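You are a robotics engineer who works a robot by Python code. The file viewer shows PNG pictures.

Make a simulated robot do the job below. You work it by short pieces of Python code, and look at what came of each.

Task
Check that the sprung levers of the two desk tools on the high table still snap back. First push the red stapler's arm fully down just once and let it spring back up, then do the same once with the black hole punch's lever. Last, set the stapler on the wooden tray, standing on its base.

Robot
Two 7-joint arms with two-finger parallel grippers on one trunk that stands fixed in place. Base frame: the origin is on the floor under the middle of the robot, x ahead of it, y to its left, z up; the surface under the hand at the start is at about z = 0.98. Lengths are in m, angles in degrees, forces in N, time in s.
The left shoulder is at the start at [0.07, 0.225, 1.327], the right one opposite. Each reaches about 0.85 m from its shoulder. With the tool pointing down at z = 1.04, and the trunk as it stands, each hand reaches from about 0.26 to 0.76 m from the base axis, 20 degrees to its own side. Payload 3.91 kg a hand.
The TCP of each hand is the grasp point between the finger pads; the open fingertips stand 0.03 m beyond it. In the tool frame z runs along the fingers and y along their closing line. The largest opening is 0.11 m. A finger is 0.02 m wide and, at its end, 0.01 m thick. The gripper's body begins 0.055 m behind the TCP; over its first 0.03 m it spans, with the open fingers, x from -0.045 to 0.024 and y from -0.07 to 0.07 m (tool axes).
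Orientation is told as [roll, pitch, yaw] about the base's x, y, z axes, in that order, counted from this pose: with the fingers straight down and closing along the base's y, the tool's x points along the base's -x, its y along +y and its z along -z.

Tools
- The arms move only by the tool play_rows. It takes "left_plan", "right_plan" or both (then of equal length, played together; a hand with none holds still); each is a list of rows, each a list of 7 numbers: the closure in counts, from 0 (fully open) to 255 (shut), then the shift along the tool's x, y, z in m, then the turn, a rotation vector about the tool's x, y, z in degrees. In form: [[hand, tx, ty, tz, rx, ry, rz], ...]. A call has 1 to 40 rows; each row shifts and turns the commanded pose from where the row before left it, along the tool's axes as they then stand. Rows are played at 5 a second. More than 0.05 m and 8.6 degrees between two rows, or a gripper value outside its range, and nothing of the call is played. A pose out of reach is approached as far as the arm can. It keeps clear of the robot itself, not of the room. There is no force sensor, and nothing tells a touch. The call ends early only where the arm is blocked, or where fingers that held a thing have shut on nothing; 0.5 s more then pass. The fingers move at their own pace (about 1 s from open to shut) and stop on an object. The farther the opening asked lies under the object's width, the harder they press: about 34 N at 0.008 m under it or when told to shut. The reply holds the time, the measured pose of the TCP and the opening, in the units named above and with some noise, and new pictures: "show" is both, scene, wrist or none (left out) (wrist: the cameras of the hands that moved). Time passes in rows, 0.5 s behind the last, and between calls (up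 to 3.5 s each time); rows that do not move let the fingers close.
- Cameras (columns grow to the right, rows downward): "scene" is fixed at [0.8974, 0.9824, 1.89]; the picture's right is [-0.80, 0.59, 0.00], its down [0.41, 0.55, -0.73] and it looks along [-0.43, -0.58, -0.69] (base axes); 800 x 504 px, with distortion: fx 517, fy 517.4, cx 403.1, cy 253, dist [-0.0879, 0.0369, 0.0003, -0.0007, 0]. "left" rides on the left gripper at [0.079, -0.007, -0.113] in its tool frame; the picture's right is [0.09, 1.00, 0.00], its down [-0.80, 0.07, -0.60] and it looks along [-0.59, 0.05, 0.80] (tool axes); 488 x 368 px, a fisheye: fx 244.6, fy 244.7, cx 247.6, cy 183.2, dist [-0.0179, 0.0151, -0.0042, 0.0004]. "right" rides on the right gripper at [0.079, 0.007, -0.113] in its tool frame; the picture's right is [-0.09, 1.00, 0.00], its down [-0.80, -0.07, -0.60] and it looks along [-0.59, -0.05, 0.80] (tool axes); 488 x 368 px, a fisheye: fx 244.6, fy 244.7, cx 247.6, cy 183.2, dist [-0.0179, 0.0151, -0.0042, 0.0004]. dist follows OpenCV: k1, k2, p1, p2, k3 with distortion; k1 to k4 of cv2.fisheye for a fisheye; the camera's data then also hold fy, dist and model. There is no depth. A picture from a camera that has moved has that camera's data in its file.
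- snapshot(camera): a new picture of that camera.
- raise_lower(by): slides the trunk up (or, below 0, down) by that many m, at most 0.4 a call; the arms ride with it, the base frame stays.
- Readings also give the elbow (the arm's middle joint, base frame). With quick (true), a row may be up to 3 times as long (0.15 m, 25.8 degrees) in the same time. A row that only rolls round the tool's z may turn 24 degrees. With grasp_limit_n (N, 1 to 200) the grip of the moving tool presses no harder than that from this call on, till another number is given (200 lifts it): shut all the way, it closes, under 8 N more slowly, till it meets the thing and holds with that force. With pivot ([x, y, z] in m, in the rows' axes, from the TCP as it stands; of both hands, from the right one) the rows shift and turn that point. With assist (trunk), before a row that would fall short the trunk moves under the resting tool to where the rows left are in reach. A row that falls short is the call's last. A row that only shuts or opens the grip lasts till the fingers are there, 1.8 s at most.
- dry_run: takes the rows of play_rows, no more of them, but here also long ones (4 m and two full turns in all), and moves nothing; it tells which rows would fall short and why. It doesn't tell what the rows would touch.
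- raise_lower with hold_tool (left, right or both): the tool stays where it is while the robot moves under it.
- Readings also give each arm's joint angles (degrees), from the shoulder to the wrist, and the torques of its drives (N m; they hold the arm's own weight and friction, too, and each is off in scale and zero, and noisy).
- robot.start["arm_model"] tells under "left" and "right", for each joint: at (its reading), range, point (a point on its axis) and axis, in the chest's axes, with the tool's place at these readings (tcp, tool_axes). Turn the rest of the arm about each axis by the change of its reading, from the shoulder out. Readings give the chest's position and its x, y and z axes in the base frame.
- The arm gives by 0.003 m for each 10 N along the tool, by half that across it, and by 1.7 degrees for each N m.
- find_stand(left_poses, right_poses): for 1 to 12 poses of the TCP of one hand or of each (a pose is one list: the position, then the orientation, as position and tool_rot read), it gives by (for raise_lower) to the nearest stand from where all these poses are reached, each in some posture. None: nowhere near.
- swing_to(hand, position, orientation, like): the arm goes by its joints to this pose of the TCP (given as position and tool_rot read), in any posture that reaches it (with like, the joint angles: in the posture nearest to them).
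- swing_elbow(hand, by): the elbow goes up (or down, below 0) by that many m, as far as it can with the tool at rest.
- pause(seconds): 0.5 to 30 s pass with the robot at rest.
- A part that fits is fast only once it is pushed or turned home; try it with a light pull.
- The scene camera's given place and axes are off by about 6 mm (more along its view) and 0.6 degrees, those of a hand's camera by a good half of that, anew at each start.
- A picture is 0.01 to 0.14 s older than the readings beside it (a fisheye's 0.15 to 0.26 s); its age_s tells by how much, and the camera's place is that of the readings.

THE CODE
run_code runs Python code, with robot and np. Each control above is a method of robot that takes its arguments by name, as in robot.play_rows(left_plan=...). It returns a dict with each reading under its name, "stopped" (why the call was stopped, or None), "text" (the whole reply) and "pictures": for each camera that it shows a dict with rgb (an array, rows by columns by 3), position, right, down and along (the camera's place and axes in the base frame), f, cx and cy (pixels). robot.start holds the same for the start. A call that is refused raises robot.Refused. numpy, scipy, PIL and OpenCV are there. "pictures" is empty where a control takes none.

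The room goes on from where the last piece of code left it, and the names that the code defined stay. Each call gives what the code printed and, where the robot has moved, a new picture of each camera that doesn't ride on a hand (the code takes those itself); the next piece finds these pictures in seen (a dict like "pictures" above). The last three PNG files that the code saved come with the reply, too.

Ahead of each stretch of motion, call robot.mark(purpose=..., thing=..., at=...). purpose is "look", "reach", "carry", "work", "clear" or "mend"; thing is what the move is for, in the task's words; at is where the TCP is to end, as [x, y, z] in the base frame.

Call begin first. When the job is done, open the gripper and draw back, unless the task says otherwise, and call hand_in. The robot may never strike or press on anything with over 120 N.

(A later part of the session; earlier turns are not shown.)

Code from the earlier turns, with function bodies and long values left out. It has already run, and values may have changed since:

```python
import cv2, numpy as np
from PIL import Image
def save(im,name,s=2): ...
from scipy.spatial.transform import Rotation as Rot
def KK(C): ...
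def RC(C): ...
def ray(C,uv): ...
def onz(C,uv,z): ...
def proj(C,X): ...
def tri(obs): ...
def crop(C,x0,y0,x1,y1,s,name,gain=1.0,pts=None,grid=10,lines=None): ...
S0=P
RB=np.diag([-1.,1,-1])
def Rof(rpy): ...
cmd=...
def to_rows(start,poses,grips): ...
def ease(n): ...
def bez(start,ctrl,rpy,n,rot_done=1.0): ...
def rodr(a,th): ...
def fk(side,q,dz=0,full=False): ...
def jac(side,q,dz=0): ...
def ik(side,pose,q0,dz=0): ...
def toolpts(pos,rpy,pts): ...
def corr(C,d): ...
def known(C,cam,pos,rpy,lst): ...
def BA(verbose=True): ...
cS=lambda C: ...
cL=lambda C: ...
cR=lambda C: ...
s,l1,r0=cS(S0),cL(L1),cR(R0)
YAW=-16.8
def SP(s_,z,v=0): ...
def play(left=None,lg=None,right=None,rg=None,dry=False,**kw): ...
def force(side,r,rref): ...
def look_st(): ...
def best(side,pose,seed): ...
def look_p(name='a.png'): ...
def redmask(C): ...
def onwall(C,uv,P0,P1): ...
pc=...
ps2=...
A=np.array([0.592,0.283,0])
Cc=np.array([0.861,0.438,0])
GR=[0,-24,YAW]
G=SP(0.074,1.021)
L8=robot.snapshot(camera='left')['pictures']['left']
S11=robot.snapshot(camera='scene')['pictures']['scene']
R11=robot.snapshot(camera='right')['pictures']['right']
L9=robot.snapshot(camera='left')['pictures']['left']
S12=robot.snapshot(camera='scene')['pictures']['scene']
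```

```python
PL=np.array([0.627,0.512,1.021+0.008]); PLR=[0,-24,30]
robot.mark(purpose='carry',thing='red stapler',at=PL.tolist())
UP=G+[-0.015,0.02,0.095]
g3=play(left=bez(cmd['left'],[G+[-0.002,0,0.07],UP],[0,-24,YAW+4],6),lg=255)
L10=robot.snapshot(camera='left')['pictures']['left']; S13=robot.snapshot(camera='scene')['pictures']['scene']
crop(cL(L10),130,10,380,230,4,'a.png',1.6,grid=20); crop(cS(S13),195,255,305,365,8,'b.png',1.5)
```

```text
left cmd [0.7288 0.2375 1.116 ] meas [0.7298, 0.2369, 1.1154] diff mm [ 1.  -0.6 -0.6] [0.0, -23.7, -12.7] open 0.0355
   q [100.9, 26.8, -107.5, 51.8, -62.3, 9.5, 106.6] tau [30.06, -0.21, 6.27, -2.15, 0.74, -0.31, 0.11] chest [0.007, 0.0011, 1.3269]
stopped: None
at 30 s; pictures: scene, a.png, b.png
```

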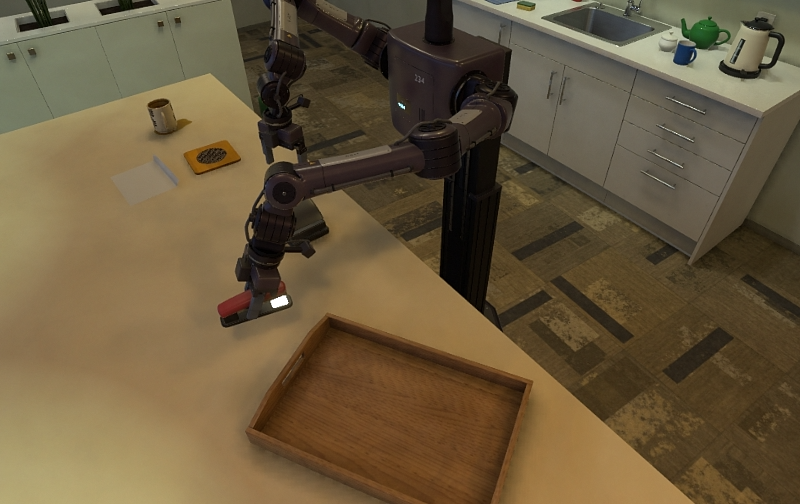

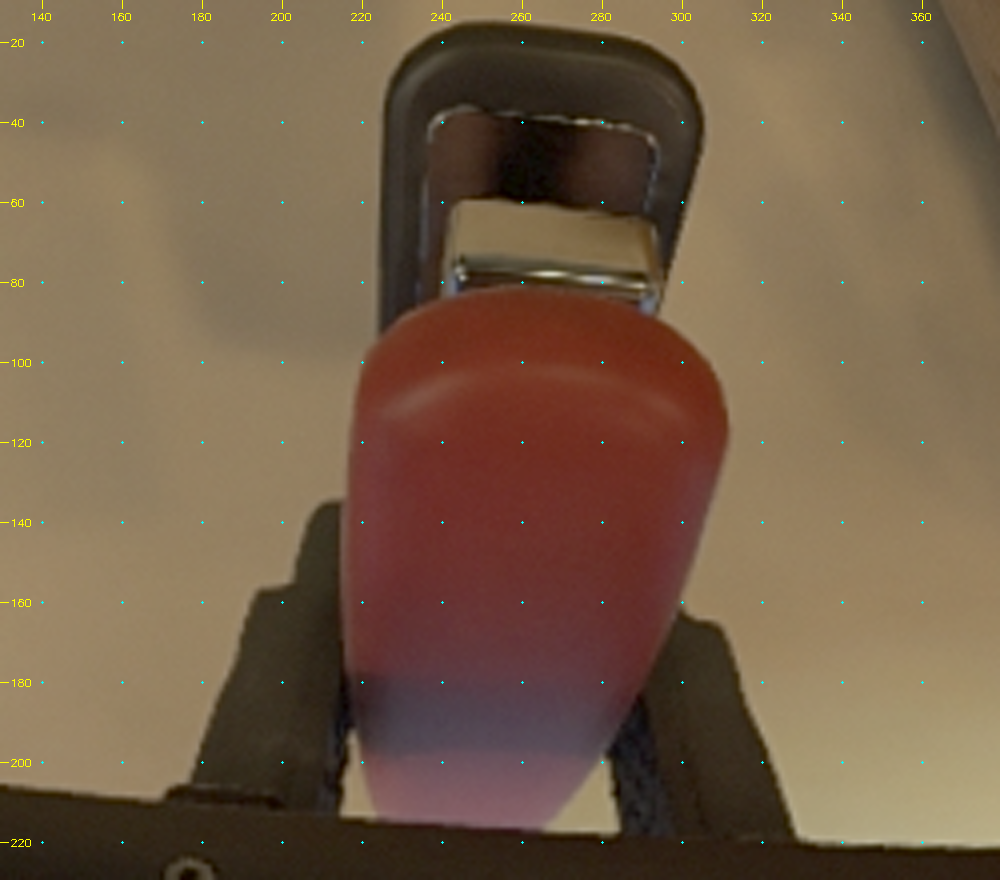

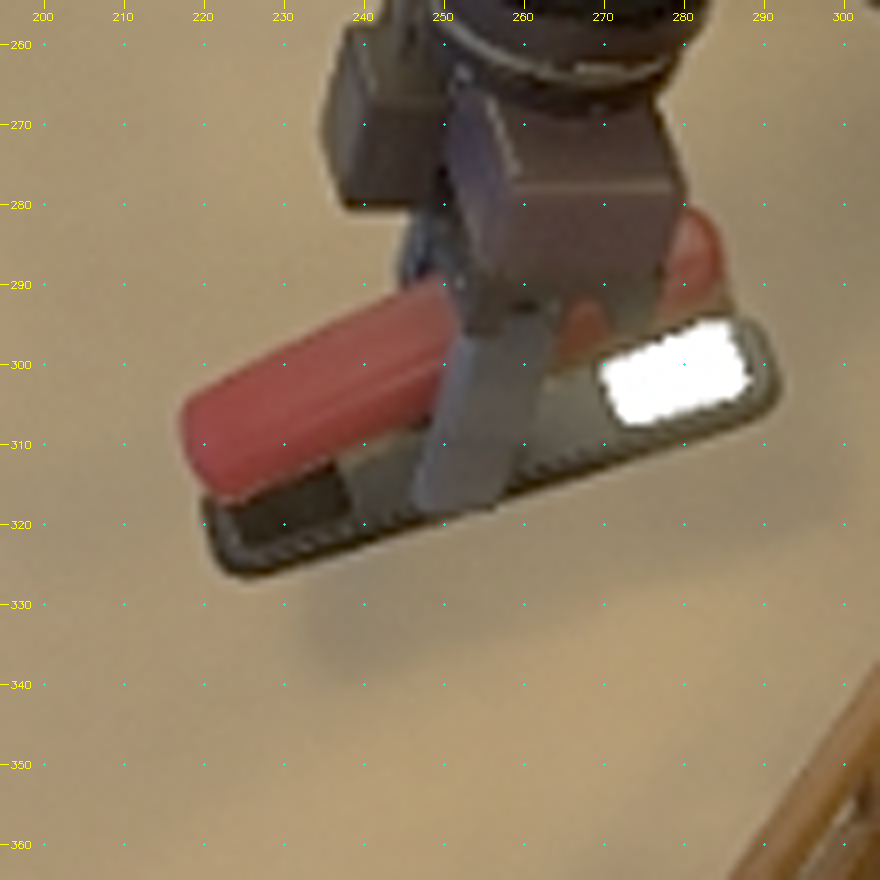

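```python
def ease(n):
    t=np.arange(1,n+1)/n; t=1-(1-t)**1.25; return (1-np.cos(np.pi*t))/2
ps=bez(cmd['left'],[UP+[-0.03,0.08,0.02],PL+[0.01,-0.03,0.115],PL+[0,0,0.09],PL],PLR,17,rot_done=0.88)
print([tuple(p.round(3)) for p,_ in ps])
t=play(left=ps,lg=255,dry=True); print(t)
if 'every row' in t:
    g4=play(left=ps,lg=255)
    L11=robot.snapshot(camera='left')['pictures']['left']; S14=robot.snapshot(camera='scene')['pictures']['scene']
    crop(cL(L11),130,0,380,230,4,'a.png',1.6,grid=20); crop(cS(S14),310,330,430,440,8,'b.png',1.5)
    def flow(A,B,pts):
        a=cv2.cvtColor(A['rgb'],cv2.COLOR_RGB2GRAY);b=cv2.cvtColor(B['rgb'],cv2.COLOR_RGB2GRAY); p0=np.float32(pts).reshape(-1,1,2)
        return (cv2.calcOpticalFlowPyrLK(a,b,p0,None,winSize=(13,13),maxLevel=1)[0]-p0).reshape(-1,2).round(2)
    print(flow(L10,L11,[[239,39],[292,44],[244,77],[290,81]]))
```

```text
[(np.float64(0.727), np.float64(0.242), np.float64(1.117)), (np.float64(0.723), np.float64(0.254), np.float64(1.12)), (np.float64(0.715), np.float64(0.274), np.float64(1.123)), (np.float64(0.706), np.float64(0.299), np.float64(1.127)), (np.float64(0.695), np.float64(0.329), np.float64(1.13)), (np.float64(0.682), np.float64(0.362), np.float64(1.131)), (np.float64(0.67), np.float64(0.395), np.float64(1.131)), (np.float64(0.658), np.float64(0.428), np.float64(1.128)), (np.float64(0.646), np.float64(0.459), np.float64(1.121)), (np.float64(0.637), np.float64(0.484), np.float64(1.107)), (np.float64(0.631), np.float64(0.501), np.float64(1.088)), (np.float64(0.628), np.float64(0.508), np.float64(1.068)), (np.float64(0.627), np.float64(0.511), np.float64(1.052)), (np.float64(0.627), np.float64(0.512), np.float64(1.04)), (np.float64(0.627), np.float64(0.512), np.float64(1.033)), (np.float64(0.627), np.float64(0.512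), np.float64(1.03)), (np.float64(0.627), np.float64(0.512), np.float64(1.029))]
every row is in reach
left cmd [0.627 0.512 1.029] meas [0.623, 0.5141, 1.0292] diff mm [-4.   2.1  0.2] [-0.1, -23.6, 30.2] open 0.0355
   q [94.1, 57.5, -108.2, 63.2, -58.7, -5.8, 126.9] tau [22.77, -1.79, 6.76, -1.05, 0.43, -0.17, 0.04] chest [0.0066, 0.0018, 1.325]
stopped: None
[[ -3.07  -7.06]
 [  7.54   6.62]
 [ 36.37 -27.94]
 [ 60.12 -17.94]]
at 33 s; pictures: scene, a.png, b.png
```

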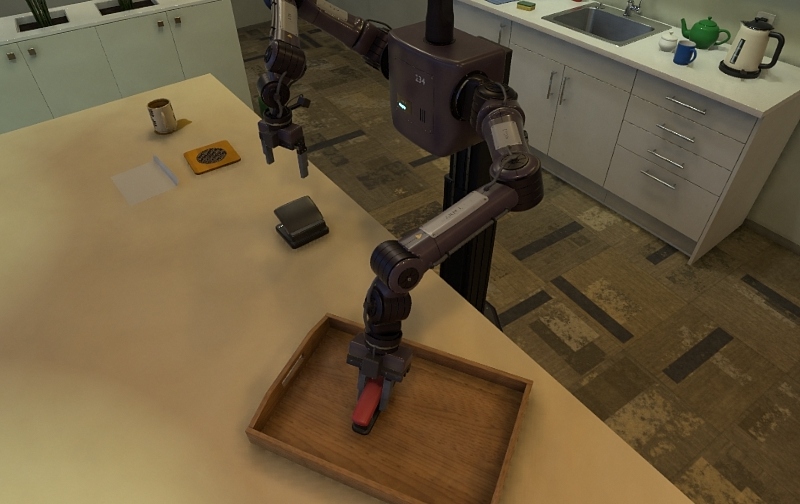

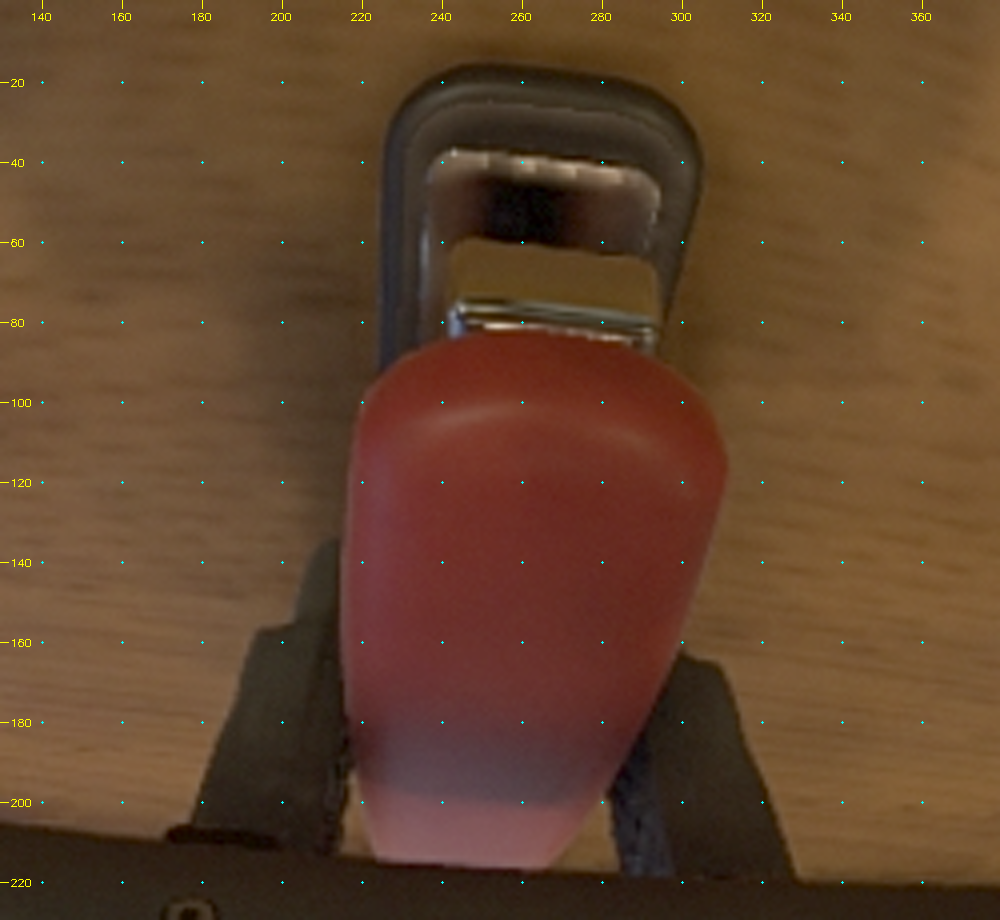

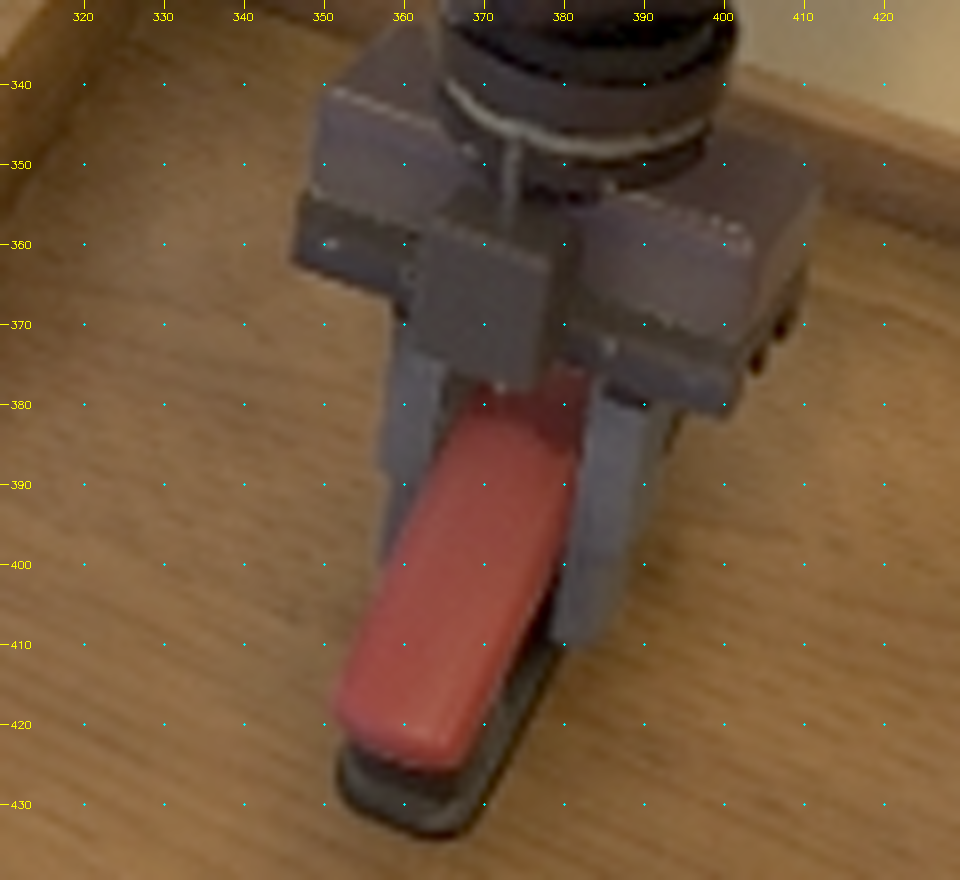

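```python
g5=play(left=bez(cmd['left'],[PL+[0,0,-0.0025]],PLR,2),lg=255)
print(force('left',g5,g4))
L12=robot.snapshot(camera='left')['pictures']['left']
crop(cL(L12),130,0,380,230,4,'a.png',1.6,grid=20)
print(flow(L11,L12,[[239,39],[292,44],[244,77],[290,81],[330,150],[335,120],[172,52]]))
```

```text
left cmd [0.627  0.512  1.0265] meas [0.6228, 0.5136, 1.0288] diff mm [-4.2  1.6  2.3] [-0.2, -23.9, 30.3] open 0.0355
   q [93.9, 57.6, -108.0, 63.3, -58.2, -6.0, 127.0] tau [18.25, -2.21, 5.39, -0.46, 0.24, 0.32, 0.0] chest [0.0058, 0.0024, 1.325]
stopped: None
[ 2.5 -0.1 -8.8]
[[ 2.400e-01  3.100e-01]
 [ 2.700e-01  7.100e-01]
 [-1.000e-02  5.000e-02]
 [ 2.000e-02  8.000e-02]
 [-8.440e+00 -1.600e-01]
 [-1.380e+01 -1.130e+00]
 [ 1.175e+01  1.540e+00]]
at 34 s; pictures: scene, a.png
```

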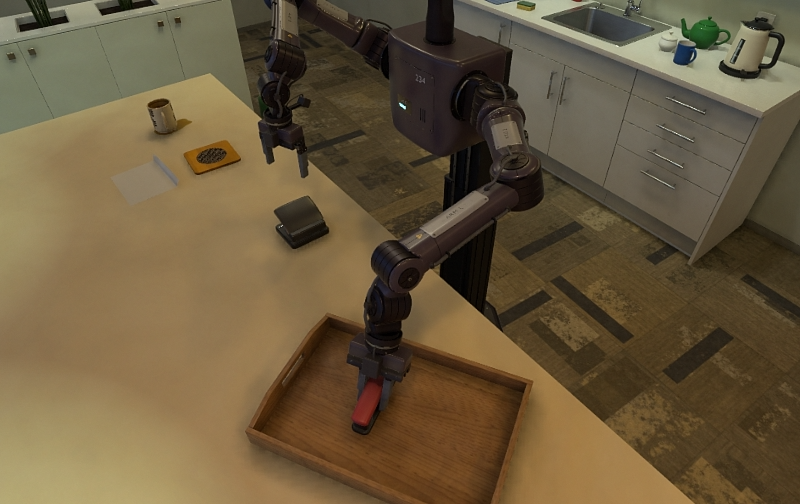

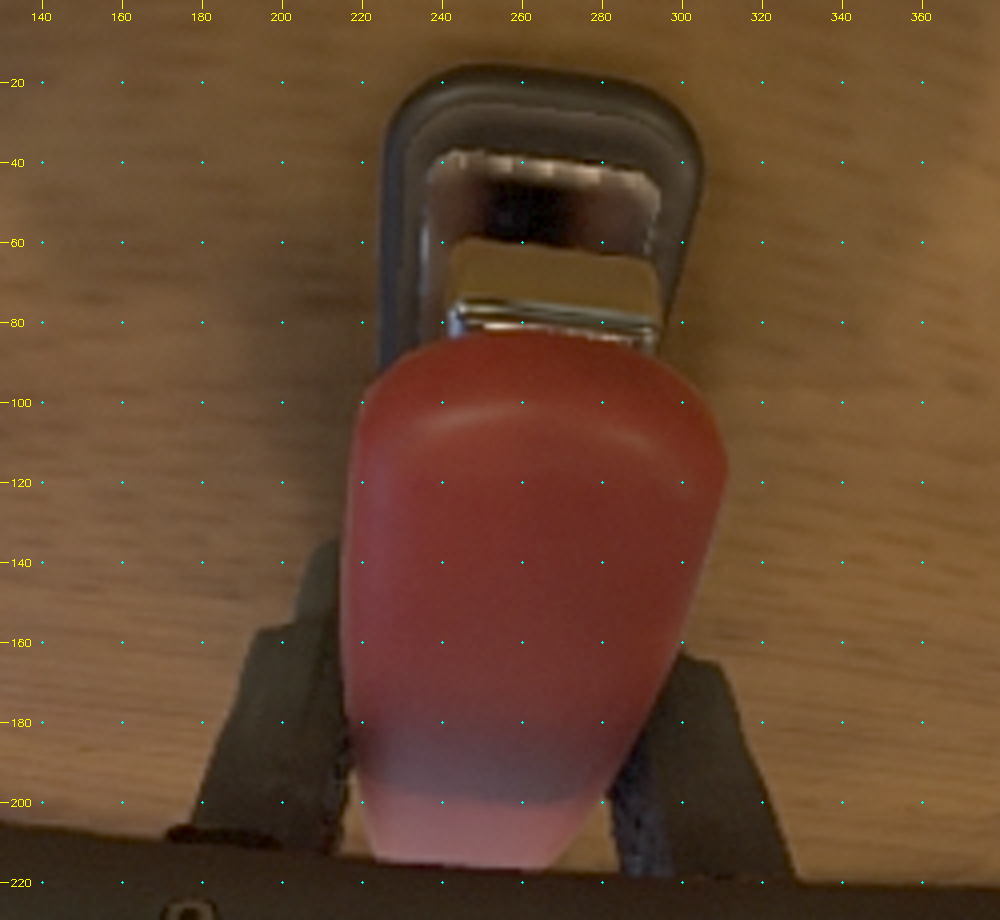

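```python
p=cmd['left'][0]; END=p+[-0.065,-0.037,0.15]
ps=[cmd['left']]+bez(cmd['left'],[p+[-0.012,-0.007,0.08],END],PLR,8)
t=play(left=ps,lg=0,dry=True); print(t)
if 'every row' in t:
    robot.mark(purpose='clear',thing='red stapler',at=END.tolist())
    g6=play(left=ps,lg=[70]+[0]*8)
    L13=robot.snapshot(camera='left')['pictures']['left']; S15=robot.snapshot(camera='scene')['pictures']['scene']
    crop(L13,0,0,488,368,2,'a.png',1.4,grid=0); crop(S15,320,360,420,445,8,'b.png',1.5)
    Image.fromarray(np.hstack([crop(S0,260,185,345,260,7,None,1.8),crop(S15,260,185,345,260,7,None,1.8)])).save('c.png')
    print(flow(S0,S15,[[531,381],[247,431],[327,314],[160,115],[211,156],[295,246]]))
```

```text
every row is in reach
left cmd [0.562  0.475  1.1765] meas [0.5605, 0.4738, 1.1751] diff mm [-1.5 -1.2 -1.4] [0.1, -23.7, 30.3] open 0.11
   q [117.5, 67.4, -108.4, 85.9, -81.5, -7.8, 136.6] tau [17.25, -7.99, 7.26, -1.02, 0.43, -0.32, 0.08] chest [0.006, 0.0026, 1.3252]
stopped: None
[[ 0.03 -0.08]
 [ 0.   -0.01]
 [-0.02 -0.45]
 [-0.06 -0.04]
 [ 0.04  0.01]
 [-0.75  0.39]]
at 38 s; pictures: scene, a.png, b.png, c.png
```

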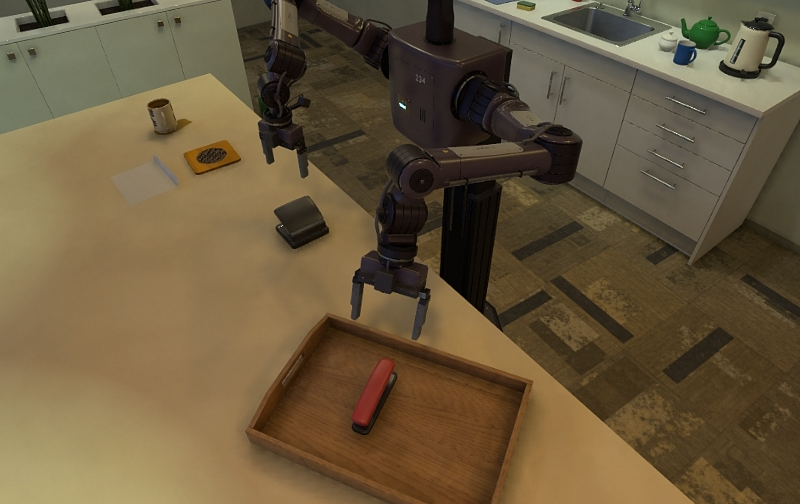

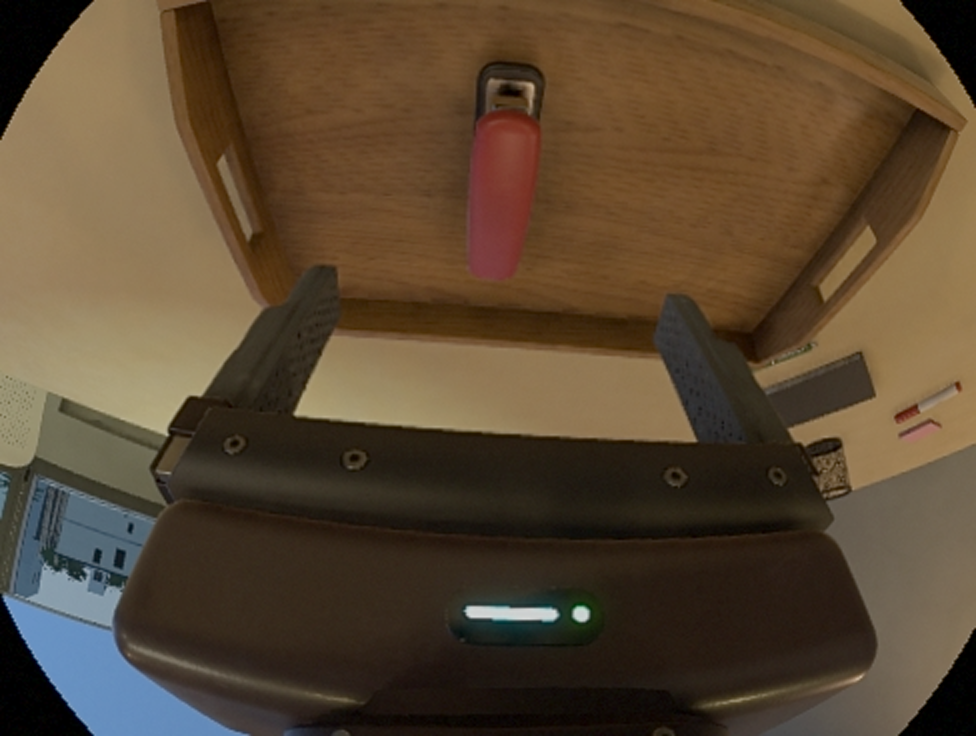

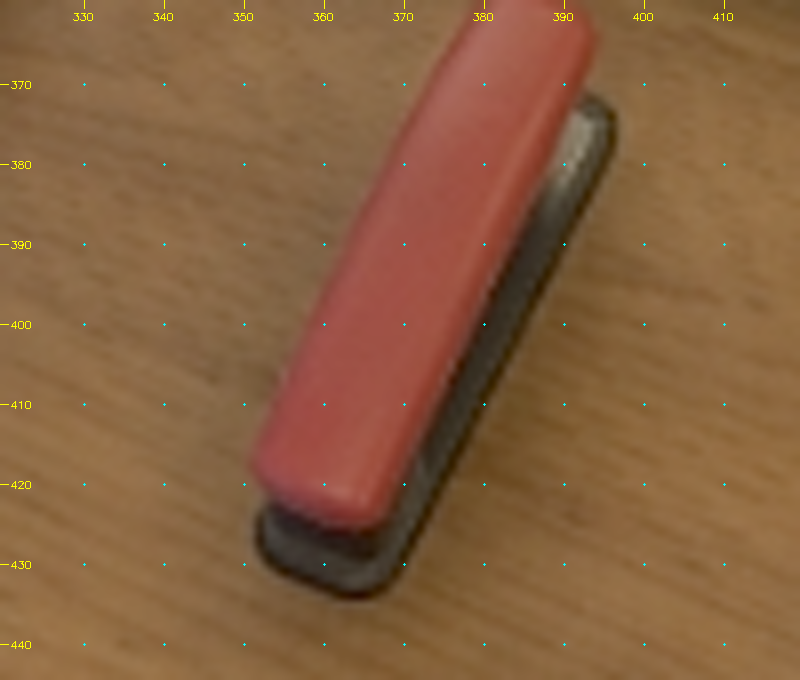

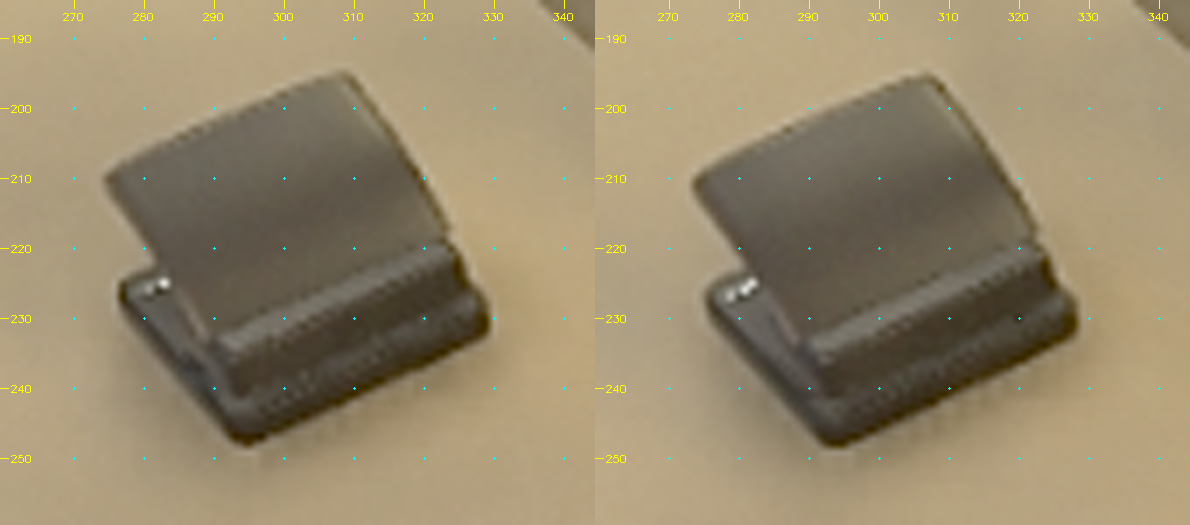

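Request:
hand_in()

```text
Handed in.
```

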